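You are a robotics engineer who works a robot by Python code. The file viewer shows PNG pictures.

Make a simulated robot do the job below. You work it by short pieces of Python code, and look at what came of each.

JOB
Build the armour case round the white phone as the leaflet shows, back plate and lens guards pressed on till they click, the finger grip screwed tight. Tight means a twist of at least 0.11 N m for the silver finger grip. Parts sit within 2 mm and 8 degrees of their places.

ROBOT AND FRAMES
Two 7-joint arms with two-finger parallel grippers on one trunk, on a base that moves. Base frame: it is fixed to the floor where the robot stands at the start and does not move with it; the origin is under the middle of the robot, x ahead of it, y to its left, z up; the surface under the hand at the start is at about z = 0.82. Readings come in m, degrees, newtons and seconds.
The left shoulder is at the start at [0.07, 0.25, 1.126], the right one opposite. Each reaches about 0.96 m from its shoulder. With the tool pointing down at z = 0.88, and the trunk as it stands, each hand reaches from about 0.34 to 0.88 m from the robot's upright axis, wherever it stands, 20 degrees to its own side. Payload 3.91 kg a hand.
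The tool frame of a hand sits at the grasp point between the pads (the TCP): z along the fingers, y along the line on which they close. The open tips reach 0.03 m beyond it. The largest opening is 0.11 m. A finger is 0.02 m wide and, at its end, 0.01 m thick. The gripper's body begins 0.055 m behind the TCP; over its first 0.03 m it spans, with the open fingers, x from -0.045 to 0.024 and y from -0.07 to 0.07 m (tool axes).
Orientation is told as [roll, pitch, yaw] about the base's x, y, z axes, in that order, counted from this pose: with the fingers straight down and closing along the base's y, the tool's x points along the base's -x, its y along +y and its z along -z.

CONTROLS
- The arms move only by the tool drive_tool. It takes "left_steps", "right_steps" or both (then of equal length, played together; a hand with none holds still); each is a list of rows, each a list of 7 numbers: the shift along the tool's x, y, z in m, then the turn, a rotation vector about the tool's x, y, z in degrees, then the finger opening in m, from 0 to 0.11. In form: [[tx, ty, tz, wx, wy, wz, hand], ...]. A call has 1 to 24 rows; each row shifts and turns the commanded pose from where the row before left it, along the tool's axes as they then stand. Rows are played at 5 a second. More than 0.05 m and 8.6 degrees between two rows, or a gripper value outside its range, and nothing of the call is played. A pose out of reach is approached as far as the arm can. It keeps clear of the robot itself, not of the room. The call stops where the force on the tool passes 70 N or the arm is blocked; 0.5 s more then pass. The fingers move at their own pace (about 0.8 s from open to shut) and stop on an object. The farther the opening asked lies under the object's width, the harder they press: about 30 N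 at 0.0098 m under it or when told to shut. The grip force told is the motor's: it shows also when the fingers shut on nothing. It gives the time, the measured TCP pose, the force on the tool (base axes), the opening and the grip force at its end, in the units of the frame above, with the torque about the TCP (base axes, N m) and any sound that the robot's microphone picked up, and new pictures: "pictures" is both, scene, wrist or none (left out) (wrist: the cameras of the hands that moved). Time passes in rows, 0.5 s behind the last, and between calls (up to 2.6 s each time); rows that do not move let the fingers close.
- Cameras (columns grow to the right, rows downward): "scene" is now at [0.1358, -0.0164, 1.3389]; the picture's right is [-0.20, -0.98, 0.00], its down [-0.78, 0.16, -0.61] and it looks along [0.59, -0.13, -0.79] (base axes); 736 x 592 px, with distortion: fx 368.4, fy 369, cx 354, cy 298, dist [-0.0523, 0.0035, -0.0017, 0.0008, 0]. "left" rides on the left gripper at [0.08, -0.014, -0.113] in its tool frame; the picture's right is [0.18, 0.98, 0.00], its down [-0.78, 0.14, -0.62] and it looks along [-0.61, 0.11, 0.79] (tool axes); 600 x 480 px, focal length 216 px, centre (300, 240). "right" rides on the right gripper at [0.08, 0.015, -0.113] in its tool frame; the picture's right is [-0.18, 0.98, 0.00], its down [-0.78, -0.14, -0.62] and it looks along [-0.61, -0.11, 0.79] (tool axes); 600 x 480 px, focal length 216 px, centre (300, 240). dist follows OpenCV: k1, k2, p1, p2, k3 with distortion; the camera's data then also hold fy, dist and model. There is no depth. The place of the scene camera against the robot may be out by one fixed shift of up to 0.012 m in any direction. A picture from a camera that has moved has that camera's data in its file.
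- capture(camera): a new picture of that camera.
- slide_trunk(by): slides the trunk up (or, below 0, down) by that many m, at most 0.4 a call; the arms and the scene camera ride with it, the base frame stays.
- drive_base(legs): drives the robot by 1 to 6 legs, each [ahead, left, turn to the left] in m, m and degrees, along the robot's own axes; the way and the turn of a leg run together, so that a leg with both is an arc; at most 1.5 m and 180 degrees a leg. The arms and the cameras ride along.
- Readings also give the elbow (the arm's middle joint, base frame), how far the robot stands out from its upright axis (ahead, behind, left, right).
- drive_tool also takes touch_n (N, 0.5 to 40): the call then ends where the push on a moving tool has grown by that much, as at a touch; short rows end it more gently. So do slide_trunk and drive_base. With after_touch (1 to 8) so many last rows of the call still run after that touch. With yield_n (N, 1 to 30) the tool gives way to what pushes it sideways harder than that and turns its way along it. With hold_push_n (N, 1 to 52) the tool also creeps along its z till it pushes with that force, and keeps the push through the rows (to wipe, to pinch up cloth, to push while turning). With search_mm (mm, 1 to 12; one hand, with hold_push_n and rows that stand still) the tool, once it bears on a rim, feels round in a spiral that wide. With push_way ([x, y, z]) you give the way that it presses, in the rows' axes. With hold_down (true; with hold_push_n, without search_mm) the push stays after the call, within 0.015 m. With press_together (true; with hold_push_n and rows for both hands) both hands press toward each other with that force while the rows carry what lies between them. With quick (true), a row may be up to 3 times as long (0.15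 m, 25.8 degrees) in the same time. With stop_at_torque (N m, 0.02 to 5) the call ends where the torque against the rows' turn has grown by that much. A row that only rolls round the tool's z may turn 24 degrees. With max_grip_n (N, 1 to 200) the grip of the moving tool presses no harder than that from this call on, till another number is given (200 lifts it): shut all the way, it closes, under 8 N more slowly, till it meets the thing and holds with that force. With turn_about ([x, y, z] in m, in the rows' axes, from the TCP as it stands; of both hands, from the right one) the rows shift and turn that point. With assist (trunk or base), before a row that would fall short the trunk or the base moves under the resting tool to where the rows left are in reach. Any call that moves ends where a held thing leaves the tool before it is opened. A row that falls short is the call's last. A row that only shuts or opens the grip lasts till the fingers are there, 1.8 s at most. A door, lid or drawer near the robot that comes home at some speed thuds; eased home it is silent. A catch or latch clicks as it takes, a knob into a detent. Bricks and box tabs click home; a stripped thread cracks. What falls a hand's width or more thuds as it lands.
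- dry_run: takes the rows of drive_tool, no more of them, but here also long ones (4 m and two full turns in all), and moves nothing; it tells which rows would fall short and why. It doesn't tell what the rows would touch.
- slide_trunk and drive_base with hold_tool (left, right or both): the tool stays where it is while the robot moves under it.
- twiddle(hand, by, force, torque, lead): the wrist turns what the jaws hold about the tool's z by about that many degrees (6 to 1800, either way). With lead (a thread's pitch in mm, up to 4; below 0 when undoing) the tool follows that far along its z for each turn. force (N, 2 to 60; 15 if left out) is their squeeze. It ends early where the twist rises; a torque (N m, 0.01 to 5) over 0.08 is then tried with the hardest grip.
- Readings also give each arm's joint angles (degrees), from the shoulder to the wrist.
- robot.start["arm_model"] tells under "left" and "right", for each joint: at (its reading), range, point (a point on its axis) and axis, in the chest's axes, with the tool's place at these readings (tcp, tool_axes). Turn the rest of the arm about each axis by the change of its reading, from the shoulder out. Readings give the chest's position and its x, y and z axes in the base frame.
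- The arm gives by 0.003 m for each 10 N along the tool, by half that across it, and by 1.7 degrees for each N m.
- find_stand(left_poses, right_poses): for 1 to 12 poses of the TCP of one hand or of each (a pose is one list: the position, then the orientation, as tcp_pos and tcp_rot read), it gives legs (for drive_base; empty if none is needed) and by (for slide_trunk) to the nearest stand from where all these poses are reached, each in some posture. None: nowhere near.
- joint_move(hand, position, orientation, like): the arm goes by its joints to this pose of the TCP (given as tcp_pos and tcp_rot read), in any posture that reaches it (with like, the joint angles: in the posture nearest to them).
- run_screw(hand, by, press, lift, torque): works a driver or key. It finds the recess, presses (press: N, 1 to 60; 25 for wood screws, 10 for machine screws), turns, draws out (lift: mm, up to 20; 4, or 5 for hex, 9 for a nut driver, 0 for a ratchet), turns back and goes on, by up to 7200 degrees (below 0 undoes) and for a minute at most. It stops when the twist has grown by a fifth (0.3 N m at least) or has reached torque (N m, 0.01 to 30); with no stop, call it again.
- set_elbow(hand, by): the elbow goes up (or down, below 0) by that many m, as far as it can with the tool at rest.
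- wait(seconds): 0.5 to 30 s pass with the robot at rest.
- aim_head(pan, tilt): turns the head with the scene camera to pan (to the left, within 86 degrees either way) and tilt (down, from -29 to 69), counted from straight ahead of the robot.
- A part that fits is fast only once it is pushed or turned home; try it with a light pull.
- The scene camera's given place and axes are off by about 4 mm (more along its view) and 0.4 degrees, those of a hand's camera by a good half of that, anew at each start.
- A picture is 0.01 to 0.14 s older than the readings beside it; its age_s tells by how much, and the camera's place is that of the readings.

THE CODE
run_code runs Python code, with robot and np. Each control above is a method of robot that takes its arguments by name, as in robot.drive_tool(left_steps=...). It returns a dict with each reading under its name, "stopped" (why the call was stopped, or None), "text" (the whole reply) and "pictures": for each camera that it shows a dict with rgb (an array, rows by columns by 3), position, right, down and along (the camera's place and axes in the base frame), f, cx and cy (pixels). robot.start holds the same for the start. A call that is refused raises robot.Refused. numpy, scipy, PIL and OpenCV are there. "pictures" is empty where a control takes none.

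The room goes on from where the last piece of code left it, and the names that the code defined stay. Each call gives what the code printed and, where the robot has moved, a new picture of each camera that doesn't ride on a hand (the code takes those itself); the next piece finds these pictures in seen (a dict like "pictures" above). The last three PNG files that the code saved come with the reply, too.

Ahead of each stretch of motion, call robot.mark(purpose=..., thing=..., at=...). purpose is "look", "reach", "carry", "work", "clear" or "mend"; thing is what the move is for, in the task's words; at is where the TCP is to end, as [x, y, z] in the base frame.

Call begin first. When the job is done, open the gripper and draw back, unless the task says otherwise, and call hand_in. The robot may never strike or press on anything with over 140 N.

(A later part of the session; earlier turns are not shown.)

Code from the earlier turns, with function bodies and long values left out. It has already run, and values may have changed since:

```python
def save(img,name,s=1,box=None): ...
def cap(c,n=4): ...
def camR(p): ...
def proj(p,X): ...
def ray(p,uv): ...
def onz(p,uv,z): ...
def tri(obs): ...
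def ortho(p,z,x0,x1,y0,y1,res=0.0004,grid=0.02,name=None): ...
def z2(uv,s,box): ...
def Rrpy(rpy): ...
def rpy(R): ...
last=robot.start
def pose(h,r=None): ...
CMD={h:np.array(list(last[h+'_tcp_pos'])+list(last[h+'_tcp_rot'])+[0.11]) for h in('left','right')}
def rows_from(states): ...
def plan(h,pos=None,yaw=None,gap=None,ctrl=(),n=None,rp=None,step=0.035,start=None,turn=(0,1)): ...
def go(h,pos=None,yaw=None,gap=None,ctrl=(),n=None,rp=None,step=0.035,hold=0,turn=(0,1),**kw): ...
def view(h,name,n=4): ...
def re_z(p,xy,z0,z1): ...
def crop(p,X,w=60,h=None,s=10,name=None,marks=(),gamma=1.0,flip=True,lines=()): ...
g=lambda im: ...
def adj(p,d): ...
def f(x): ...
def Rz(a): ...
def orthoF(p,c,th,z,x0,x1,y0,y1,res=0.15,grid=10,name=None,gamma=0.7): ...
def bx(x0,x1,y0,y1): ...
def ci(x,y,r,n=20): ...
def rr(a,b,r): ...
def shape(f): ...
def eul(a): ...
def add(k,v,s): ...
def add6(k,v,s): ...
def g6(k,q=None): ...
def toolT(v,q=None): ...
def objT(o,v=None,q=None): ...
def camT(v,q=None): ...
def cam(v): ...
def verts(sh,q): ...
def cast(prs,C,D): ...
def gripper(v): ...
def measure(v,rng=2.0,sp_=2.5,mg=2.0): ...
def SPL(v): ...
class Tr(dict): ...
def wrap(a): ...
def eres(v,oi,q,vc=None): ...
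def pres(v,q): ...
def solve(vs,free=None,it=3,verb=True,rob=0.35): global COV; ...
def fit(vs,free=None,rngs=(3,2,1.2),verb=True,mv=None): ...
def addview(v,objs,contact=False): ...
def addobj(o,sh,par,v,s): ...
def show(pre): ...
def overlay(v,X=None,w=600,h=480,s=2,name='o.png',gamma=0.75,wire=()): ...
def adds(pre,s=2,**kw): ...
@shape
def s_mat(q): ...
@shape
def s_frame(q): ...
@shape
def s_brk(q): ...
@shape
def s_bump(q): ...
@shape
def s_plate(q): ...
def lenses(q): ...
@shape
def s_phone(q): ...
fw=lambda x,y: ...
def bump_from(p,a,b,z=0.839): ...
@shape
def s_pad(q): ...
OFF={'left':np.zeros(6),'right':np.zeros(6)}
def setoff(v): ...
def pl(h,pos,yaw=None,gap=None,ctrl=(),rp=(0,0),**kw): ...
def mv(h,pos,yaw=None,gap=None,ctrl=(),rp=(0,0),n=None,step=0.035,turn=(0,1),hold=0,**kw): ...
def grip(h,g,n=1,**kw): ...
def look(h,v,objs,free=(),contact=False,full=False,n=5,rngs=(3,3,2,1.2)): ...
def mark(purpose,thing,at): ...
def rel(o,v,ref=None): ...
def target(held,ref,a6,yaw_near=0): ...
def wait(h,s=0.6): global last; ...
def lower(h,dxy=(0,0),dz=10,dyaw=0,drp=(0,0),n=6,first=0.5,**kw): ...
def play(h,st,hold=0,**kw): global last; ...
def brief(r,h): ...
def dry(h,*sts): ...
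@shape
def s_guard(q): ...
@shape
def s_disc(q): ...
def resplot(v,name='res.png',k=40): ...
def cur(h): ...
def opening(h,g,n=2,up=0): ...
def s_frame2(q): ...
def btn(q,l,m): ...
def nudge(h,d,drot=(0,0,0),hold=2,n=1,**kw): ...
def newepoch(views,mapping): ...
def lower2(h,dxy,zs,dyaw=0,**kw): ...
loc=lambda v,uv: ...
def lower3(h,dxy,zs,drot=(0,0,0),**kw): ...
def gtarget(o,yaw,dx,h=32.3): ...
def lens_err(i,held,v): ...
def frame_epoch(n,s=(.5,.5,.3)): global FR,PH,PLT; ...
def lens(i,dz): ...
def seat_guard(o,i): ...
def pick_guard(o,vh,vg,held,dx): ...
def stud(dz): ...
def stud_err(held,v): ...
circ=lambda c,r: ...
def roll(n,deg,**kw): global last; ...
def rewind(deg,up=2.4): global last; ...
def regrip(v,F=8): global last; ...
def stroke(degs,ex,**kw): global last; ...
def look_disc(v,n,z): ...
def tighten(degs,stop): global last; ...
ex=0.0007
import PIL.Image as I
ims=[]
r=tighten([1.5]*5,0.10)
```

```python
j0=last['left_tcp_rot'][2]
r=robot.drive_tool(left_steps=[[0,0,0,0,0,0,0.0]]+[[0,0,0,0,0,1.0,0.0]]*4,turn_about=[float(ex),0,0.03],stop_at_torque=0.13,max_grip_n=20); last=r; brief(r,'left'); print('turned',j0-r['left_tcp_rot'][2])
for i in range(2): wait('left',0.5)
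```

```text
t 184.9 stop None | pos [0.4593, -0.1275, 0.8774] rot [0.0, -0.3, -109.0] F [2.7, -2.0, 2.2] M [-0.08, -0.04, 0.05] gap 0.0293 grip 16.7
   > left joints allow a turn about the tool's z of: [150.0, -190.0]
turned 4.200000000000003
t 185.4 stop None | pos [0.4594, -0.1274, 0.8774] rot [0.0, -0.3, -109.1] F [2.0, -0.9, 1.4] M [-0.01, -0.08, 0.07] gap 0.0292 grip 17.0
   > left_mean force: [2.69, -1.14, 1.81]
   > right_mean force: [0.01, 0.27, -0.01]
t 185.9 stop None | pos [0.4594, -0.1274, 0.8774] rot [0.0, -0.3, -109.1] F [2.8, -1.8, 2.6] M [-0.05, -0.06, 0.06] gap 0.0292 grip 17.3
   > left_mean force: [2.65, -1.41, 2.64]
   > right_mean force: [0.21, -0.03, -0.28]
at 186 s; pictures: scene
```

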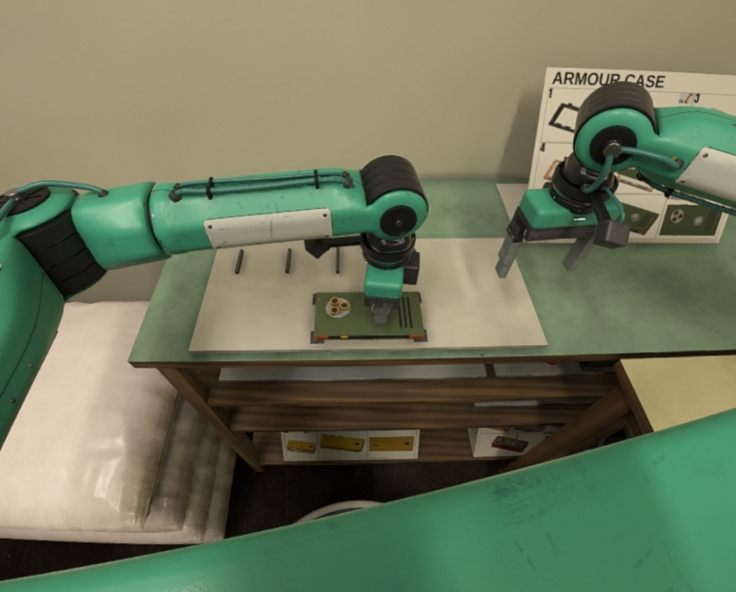

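```python
r=tighten([1.5]*24,0.09)
wait('left',0.5)
look_disc('L54',17,0.0)
```

```text
t 191.3 stop stopped in row 13 (left hand): the torque grew by the amount asked; the commanded pose is now the measured one | pos [0.4592, -0.1277, 0.8772] rot [-0.3, -0.3, -126.4] F [0.7, -1.8, -1.0] M [-0.01, 0.01, 0.04] gap 0.0288 grip 16.2
   > left joints allow a turn about the tool's z of: [140.0, -210.0]
   turned 17.30000000000001
t 191.8 stop None | pos [0.4592, -0.1277, 0.8772] rot [-0.3, -0.3, -126.4] F [-1.0, -0.3, -0.1] M [-0.03, -0.04, 0.02] gap 0.0288 grip 15.9
   > left_mean force: [-0.27, -0.66, 0.15]
   > right_mean force: [-0.19, -0.3, -0.24]
L54 tcp [ 0.4592 -0.1277  0.8772] [  -0.3   -0.3 -126.4] cam in tool [  80.8922  -15.9496 -114.0432] along [-0.6067  0.1089  0.7875] right [ 0.1766  0.9843 -0.0001]
L54 mat:217/0.14 brk:58/0.06 ph4_17:11/0.34 a0:103/0.11 a1:114/0.26 pl_17:256/0.20 gB_17:51/0.19 gA_17:46/0.19 gC_17:46/0.34 dS:99/0.18 fp:10/0.29 fm:6/0.33
L54 true [ 459.06 -127.09  878.19   -0.33   -0.39 -126.4 ]
[ 0.0371 -0.0023  0.0143 -0.0514  0.0596] [ -0.9119  -0.022  -33.4427   0.1627  -0.4056 115.3946] [-0.1393 -0.2602  0.      0.      0.      0.0275]
at 192 s; pictures: scene
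```

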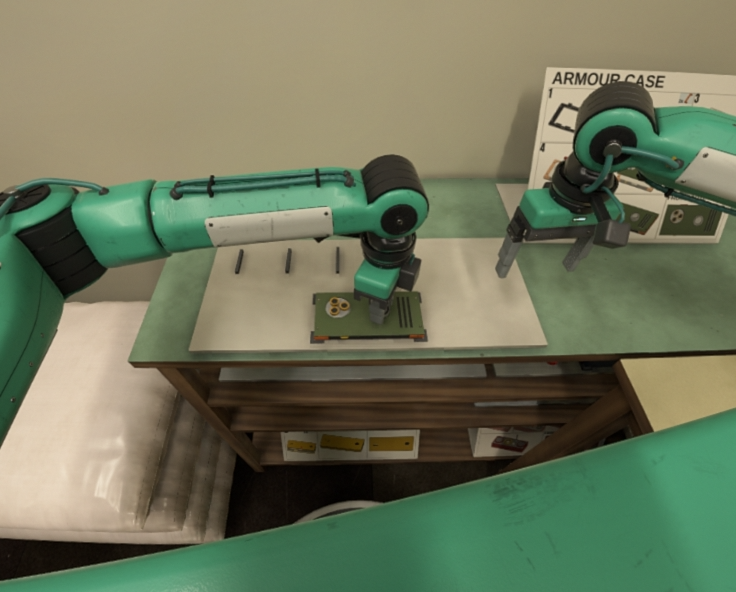

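```python
r=tighten([0.7]*3,0.18)
Ms=[r['left_moment'][2]]
for i in range(3): Ms.append(wait('left',0.5)['left_moment'][2])
print(Ms,np.mean(Ms))
```

```text
t 193.0 stop None | pos [0.4591, -0.1281, 0.8772] rot [-0.1, 0.0, -128.3] F [-0.3, -0.5, 0.0] M [0.05, 0.05, 0.12] gap 0.0288 grip 15.9
   > left joints allow a turn about the tool's z of: [130.0, -210.0]
   turned 1.9000000000000057
t 193.5 stop None | pos [0.459, -0.1281, 0.8772] rot [-0.1, 0.0, -128.3] F [-0.6, -0.9, 0.5] M [0.03, 0.09, 0.08] gap 0.0288 grip 15.5
   > left_mean force: [-0.72, 0.15, 0.19]
   > right_mean force: [0.06, 0.23, 0.17]
t 194.0 stop None | pos [0.459, -0.1281, 0.8772] rot [-0.1, 0.0, -128.3] F [-0.8, -1.3, -0.7] M [0.04, 0.05, 0.13] gap 0.0288 grip 16.4
   > left_mean force: [-0.29, -0.6, 0.17]
   > right_mean force: [0.07, -0.01, 0.29]
t 194.5 stop None | pos [0.459, -0.128, 0.8772] rot [-0.1, -0.1, -128.3] F [-1.3, -1.1, 0.3] M [0.0, 0.03, 0.13] gap 0.0288 grip 16.2
   > left_mean force: [-0.87, -0.53, -0.17]
   > right_mean force: [0.03, 0.02, 0.29]
[0.12, 0.08, 0.13, 0.13] 0.115
at 195 s; pictures: scene
```

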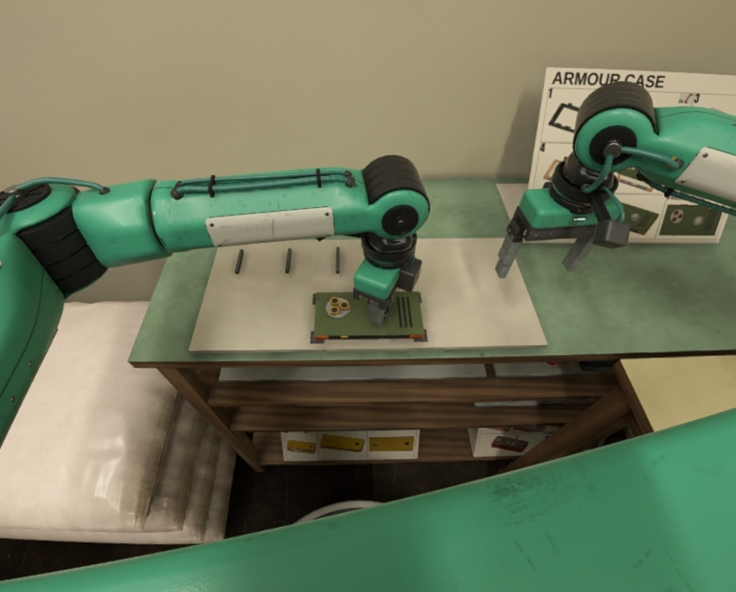

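```python
r=tighten([0.75]*4,0.12)
Ms=[r['left_moment'][2]]
for i in range(3): Ms.append(wait('left',0.5)['left_moment'][2])
print(Ms,np.mean(Ms))
```

```text
t 195.6 stop None | pos [0.459, -0.128, 0.8772] rot [-0.5, -0.1, -131.1] F [-0.6, -1.2, -0.5] M [-0.03, 0.02, 0.13] gap 0.0288 grip 15.8
   > left joints allow a turn about the tool's z of: [130.0, -210.0]
   turned 2.799999999999983
t 196.1 stop None | pos [0.4591, -0.128, 0.8772] rot [-0.5, -0.1, -131.1] F [-0.6, -0.3, -0.9] M [0.01, 0.0, 0.12] gap 0.0288 grip 16.3
   > left_mean force: [-0.4, -0.48, 0.07]
   > right_mean force: [-0.15, 0.28, -0.38]
t 196.6 stop None | pos [0.4591, -0.128, 0.8772] rot [-0.5, -0.1, -131.1] F [-0.8, -0.2, -0.3] M [-0.01, 0.02, 0.13] gap 0.0288 grip 15.9
   > left_mean force: [-0.7, -0.37, -0.14]
   > right_mean force: [-0.22, -0.44, 0.13]
t 197.1 stop None | pos [0.4591, -0.128, 0.8772] rot [-0.5, -0.1, -131.1] F [-0.1, -0.1, 0.1] M [-0.02, 0.02, 0.11] gap 0.0288 grip 15.8
   > left_mean force: [-0.21, -0.39, -0.05]
   > right_mean force: [-0.06, -0.04, -0.05]
[0.13, 0.12, 0.13, 0.11] 0.1225
at 197 s; pictures: scene
```

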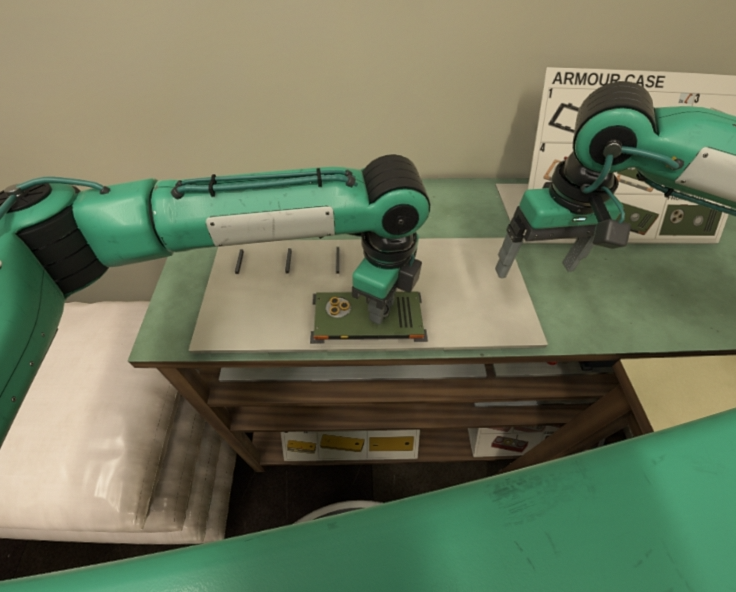

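```python
j0=last['left_tcp_rot'][2]
r=robot.drive_tool(left_steps=[[0,0,0,0,0,1.0,0.0]]*10,turn_about=[float(ex),0,0.03],stop_at_torque=0.11,max_grip_n=25); last=r; brief(r,'left'); print('turned',j0-r['left_tcp_rot'][2])
Ms=[r['left_moment'][2]]
for i in range(3): Ms.append(wait('left',0.5)['left_moment'][2])
print(Ms,np.mean(Ms))
```

```text
t 201.1 stop None | pos [0.4589, -0.1277, 0.8772] rot [-0.2, -0.3, -141.0] F [-0.3, -0.6, -0.7] M [0.03, 0.08, 0.22] gap 0.0283 grip 22.8
   > left joints allow a turn about the tool's z of: [120.0, -220.0]
turned 9.900000000000006
t 201.6 stop None | pos [0.4589, -0.1277, 0.8772] rot [-0.2, -0.3, -141.0] F [-1.0, -0.6, -0.7] M [0.04, 0.1, 0.2] gap 0.0283 grip 23.9
   > left_mean force: [-0.16, -1.41, 0.11]
   > right_mean force: [-0.01, 0.16, 0.19]
t 202.1 stop None | pos [0.4589, -0.1276, 0.8772] rot [-0.3, -0.4, -141.2] F [-0.3, -1.2, 0.5] M [0.0, 0.0, 0.18] gap 0.0283 grip 22.6
   > left_mean force: [-0.53, -1.36, -0.3]
   > right_mean force: [-0.11, -0.1, 0.24]
t 202.6 stop None | pos [0.4589, -0.1276, 0.8772] rot [-0.3, -0.4, -141.2] F [-0.1, -1.3, -0.7] M [0.0, 0.02, 0.19] gap 0.0283 grip 22.7
   > left_mean force: [-0.54, -1.11, 0.37]
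   > right_mean force: [0.12, 0.05, 0.14]
[0.22, 0.2, 0.18, 0.19] 0.1975
at 203 s; pictures: scene
```

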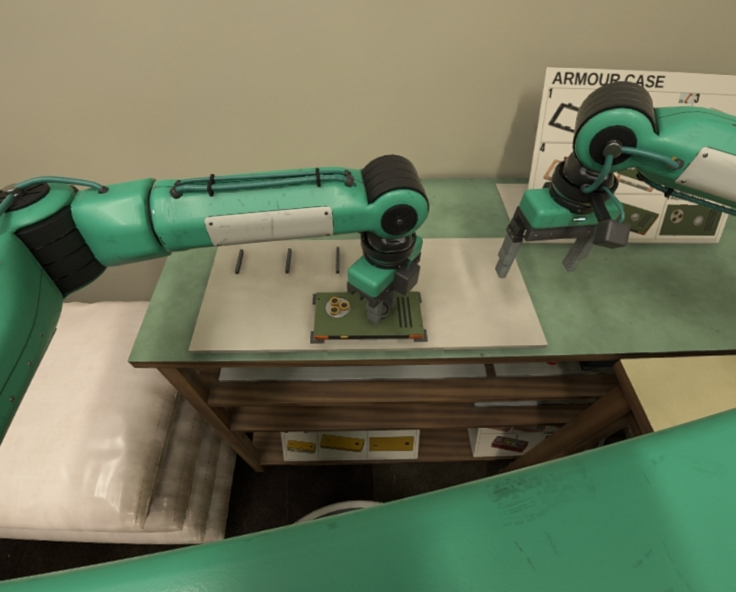

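```python
p=np.array(last['left_tcp_pos']); 
CMD['left']=np.array([*(p-OFF['left'][:3]*1e-3),0.1,-0.1,last['left_tcp_rot'][2],0.0])
tgt=(490,10,975)
mark('clear','let go of the silver finger grip and draw back',tgt)
c0=cur('left'); print(c0)
s0=opening('left',0.05,2,0.5)
s1=pl('left',tgt,last['left_tcp_rot'][2],0.07,ctrl=[(c0[0],c0[1],935),(c0[0],c0[1],975)],start=s0[-1])
st=np.vstack([s0,s1[1:]]); print(np.round(st,4))
print(robot.dry_run(left_steps=rows_from(st))['text'])
```

```text
[ 458.9 -127.6  877.2]
[[   0.461    -0.1283    0.874     0.1      -0.1    -141.2       0.    ]
 [   0.461    -0.1283    0.8745    0.1      -0.1    -141.2       0.05  ]
 [   0.461    -0.1283    0.8745    0.1      -0.1    -141.2       0.05  ]
 [   0.461    -0.1283    0.8873    0.1074   -0.1015 -141.1801    0.0515]
 [   0.4614   -0.1264    0.9126    0.1236   -0.1046 -141.1367    0.0548]
 [   0.4642   -0.1142    0.9414    0.146    -0.109  -141.0768    0.0594]
 [   0.4699   -0.0886    0.9589    0.1648   -0.1127 -141.0264    0.0632]
 [   0.4767   -0.0587    0.9671    0.1782   -0.1153 -140.9907    0.0659]
 [   0.4837   -0.0279    0.9707    0.1883   -0.1173 -140.9635    0.068 ]
 [   0.4893   -0.0031    0.9717    0.1951   -0.1186 -140.9454    0.0694]
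 [   0.4921    0.0093    0.9718    0.1981   -0.1192 -140.9373    0.07  ]]
every row is in reach
at 203 s; pictures: scene
```

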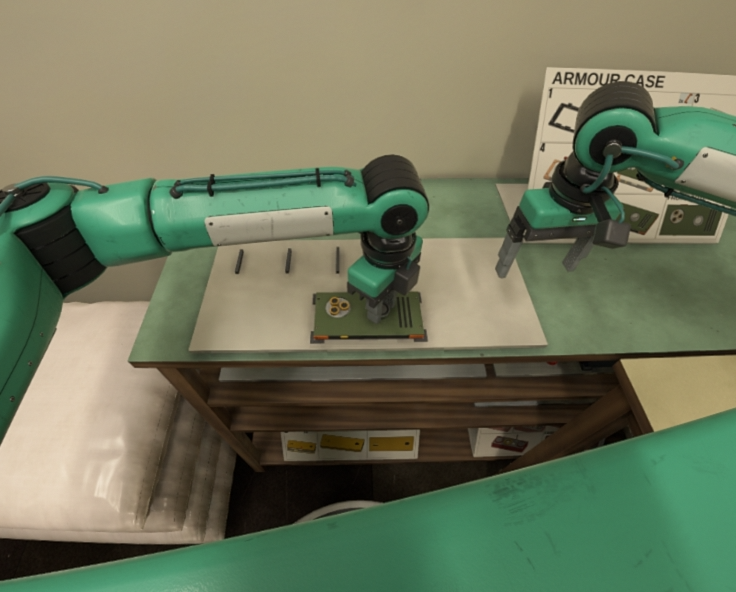

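```python
r=play('left',opening('left',0.05,1,0))
if r['left_finger_gap']>0.04:
    look_disc('L55',18,0.0)
    c0=cur('left')
    r=mv('left',tgt,last['left_tcp_rot'][2],0.07,ctrl=[(c0[0],c0[1],935),(c0[0],c0[1],975)])
    qs=robot.capture(camera='scene')['pictures']['scene']; ql=robot.capture(camera='left')['pictures']['left']; qr=robot.capture(camera='right')['pictures']['right']
    save(qs['rgb'],'fs.png',8,(300,280,440,355)); save(ql['rgb'],'fl.png',2); save(qr['rgb'],'fr.png',2)
```

```text
t 203.3 stop None | pos [0.4593, -0.1278, 0.8772] rot [-0.4, -0.4, -141.6] F [0.4, 1.4, 0.7] M [0.0, 0.01, -0.01] gap 0.0505 grip 0.0
   > left_mean force: [-0.08, -0.44, -0.21]
   > right_mean force: [-0.01, -0.35, 0.11]
   > left joints allow a turn about the tool's z of: [120.0, -220.0]
   cmd [   0.461    -0.1283    0.874     0.1      -0.1    -141.2       0.05  ] joints [82.2, 2.1, -90.5, 96.7, 82.5, -90.0, -47.1]
L55 tcp [ 0.4593 -0.1278  0.8772] [  -0.4   -0.4 -141.6] cam in tool [  79.4985  -14.3547 -113.6603] along [-0.6046  0.1089  0.789 ] right [ 0.1762  0.9844 -0.0008]
L55 mat:263/0.28 brk:43/0.07 ph4_18:12/0.30 a0:130/0.07 a1:7/0.35 pl_18:246/0.20 gB_18:50/0.23 gA_18:45/0.13 gC_18:42/0.28 dS:103/0.17 fp:17/0.35 fm:15/0.43
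L55 true [ 459.11 -127.18  878.14   -0.36   -0.49 -141.63]
[-0.03    0.0362 -0.0139 -0.1173 -0.0163] [ -1.1455  -0.3612 -33.4276   0.0223  -0.6066 130.2725] [ 0.1392 -0.0655  0.      0.      0.     -0.3244]
t 205.3 stop None | pos [0.4907, 0.0114, 0.9762] rot [0.0, -0.2, -141.7] F [-0.1, 0.1, 0.7] M [0.0, 0.02, 0.0] gap 0.0696 grip 0.0
   > left joints allow a turn about the tool's z of: [110.0, -230.0]
   cmd [   0.4921    0.0093    0.9718    0.1981   -0.1192 -141.3373    0.07  ] joints [89.0, 21.6, -82.6, 108.7, 91.3, -96.7, -54.6]
at 205 s; pictures: scene, fs.png, fl.png, fr.png
```

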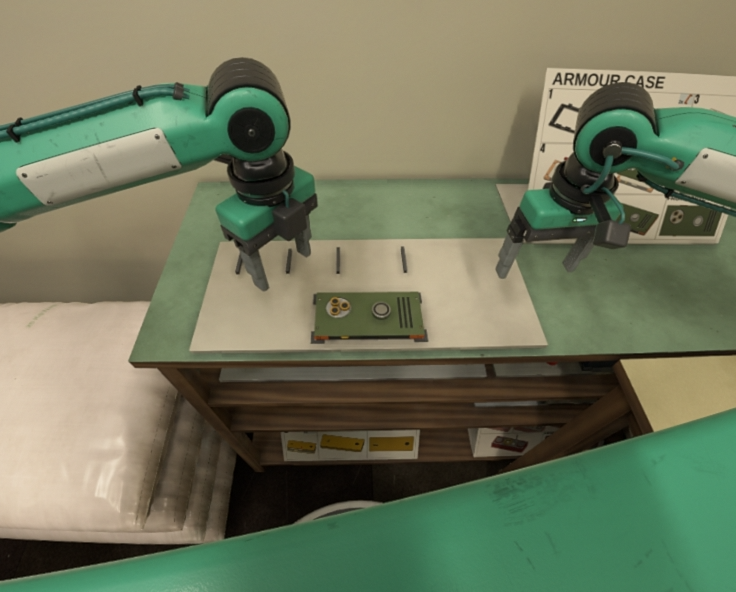

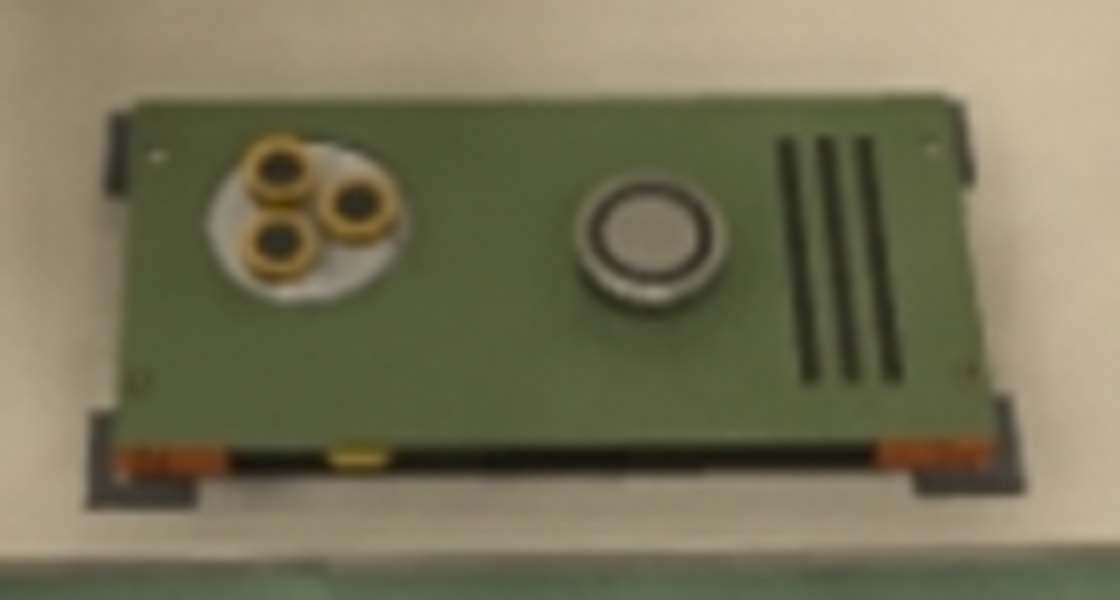

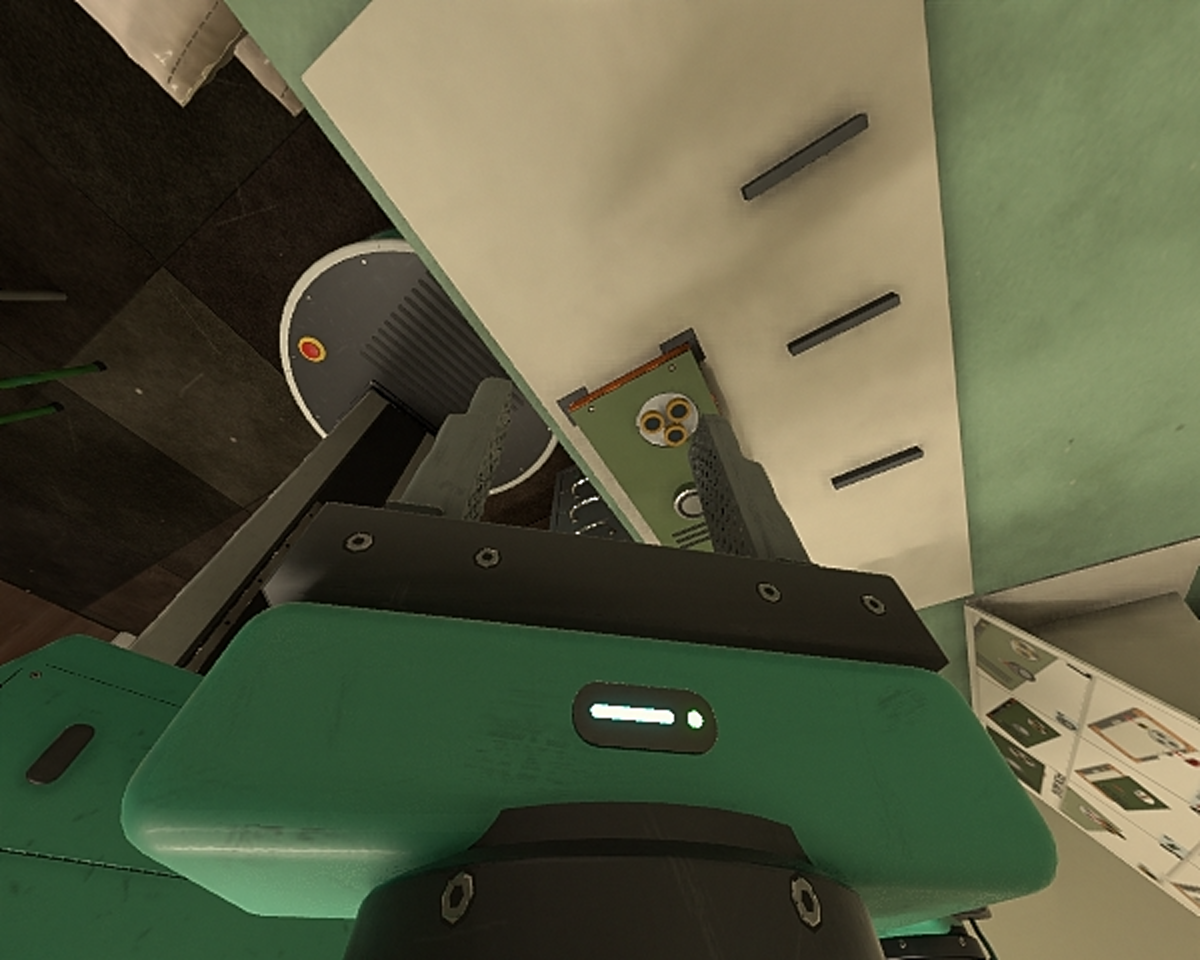

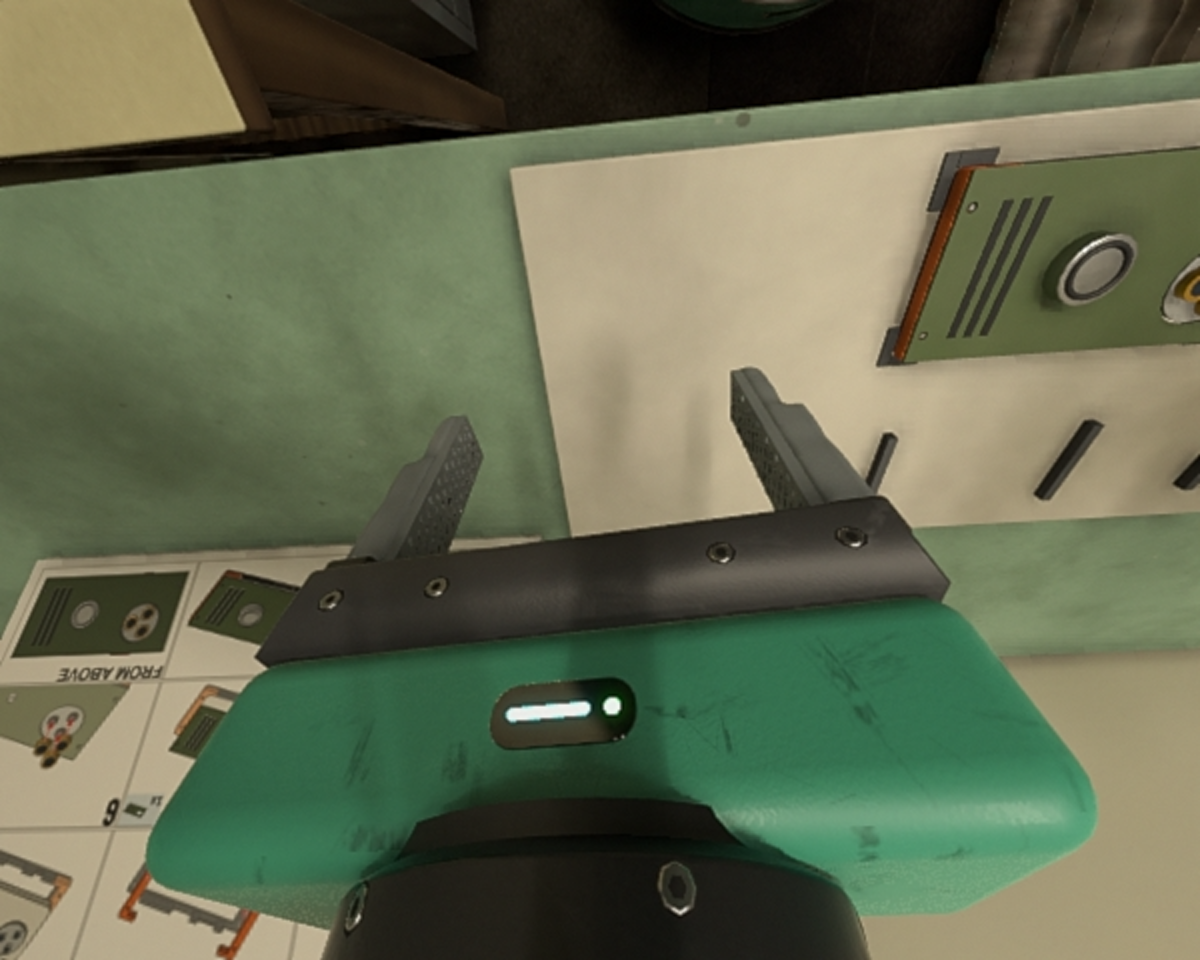

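```python
a=np.mean([robot.capture(camera='left')['pictures']['left']['rgb'].astype(float) for i in range(3)],axis=0)
a=np.clip(255*(a/255)**0.7,0,255).astype(np.uint8)
save(a,'fl2.png',10,(270,155,385,250))
```

```text
at 205 s; pictures: fl2.png
```

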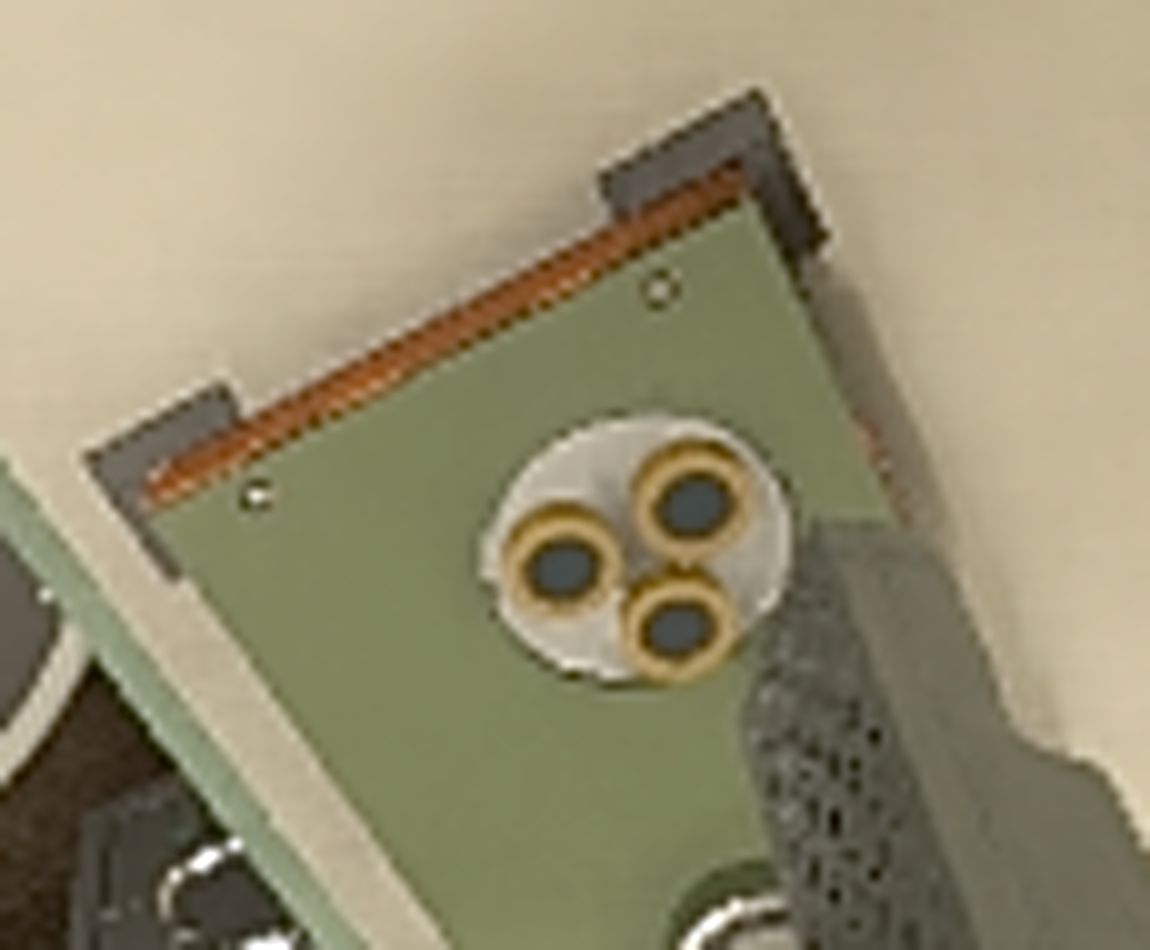

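Request:
hand_in()

```text
Handed in.
```

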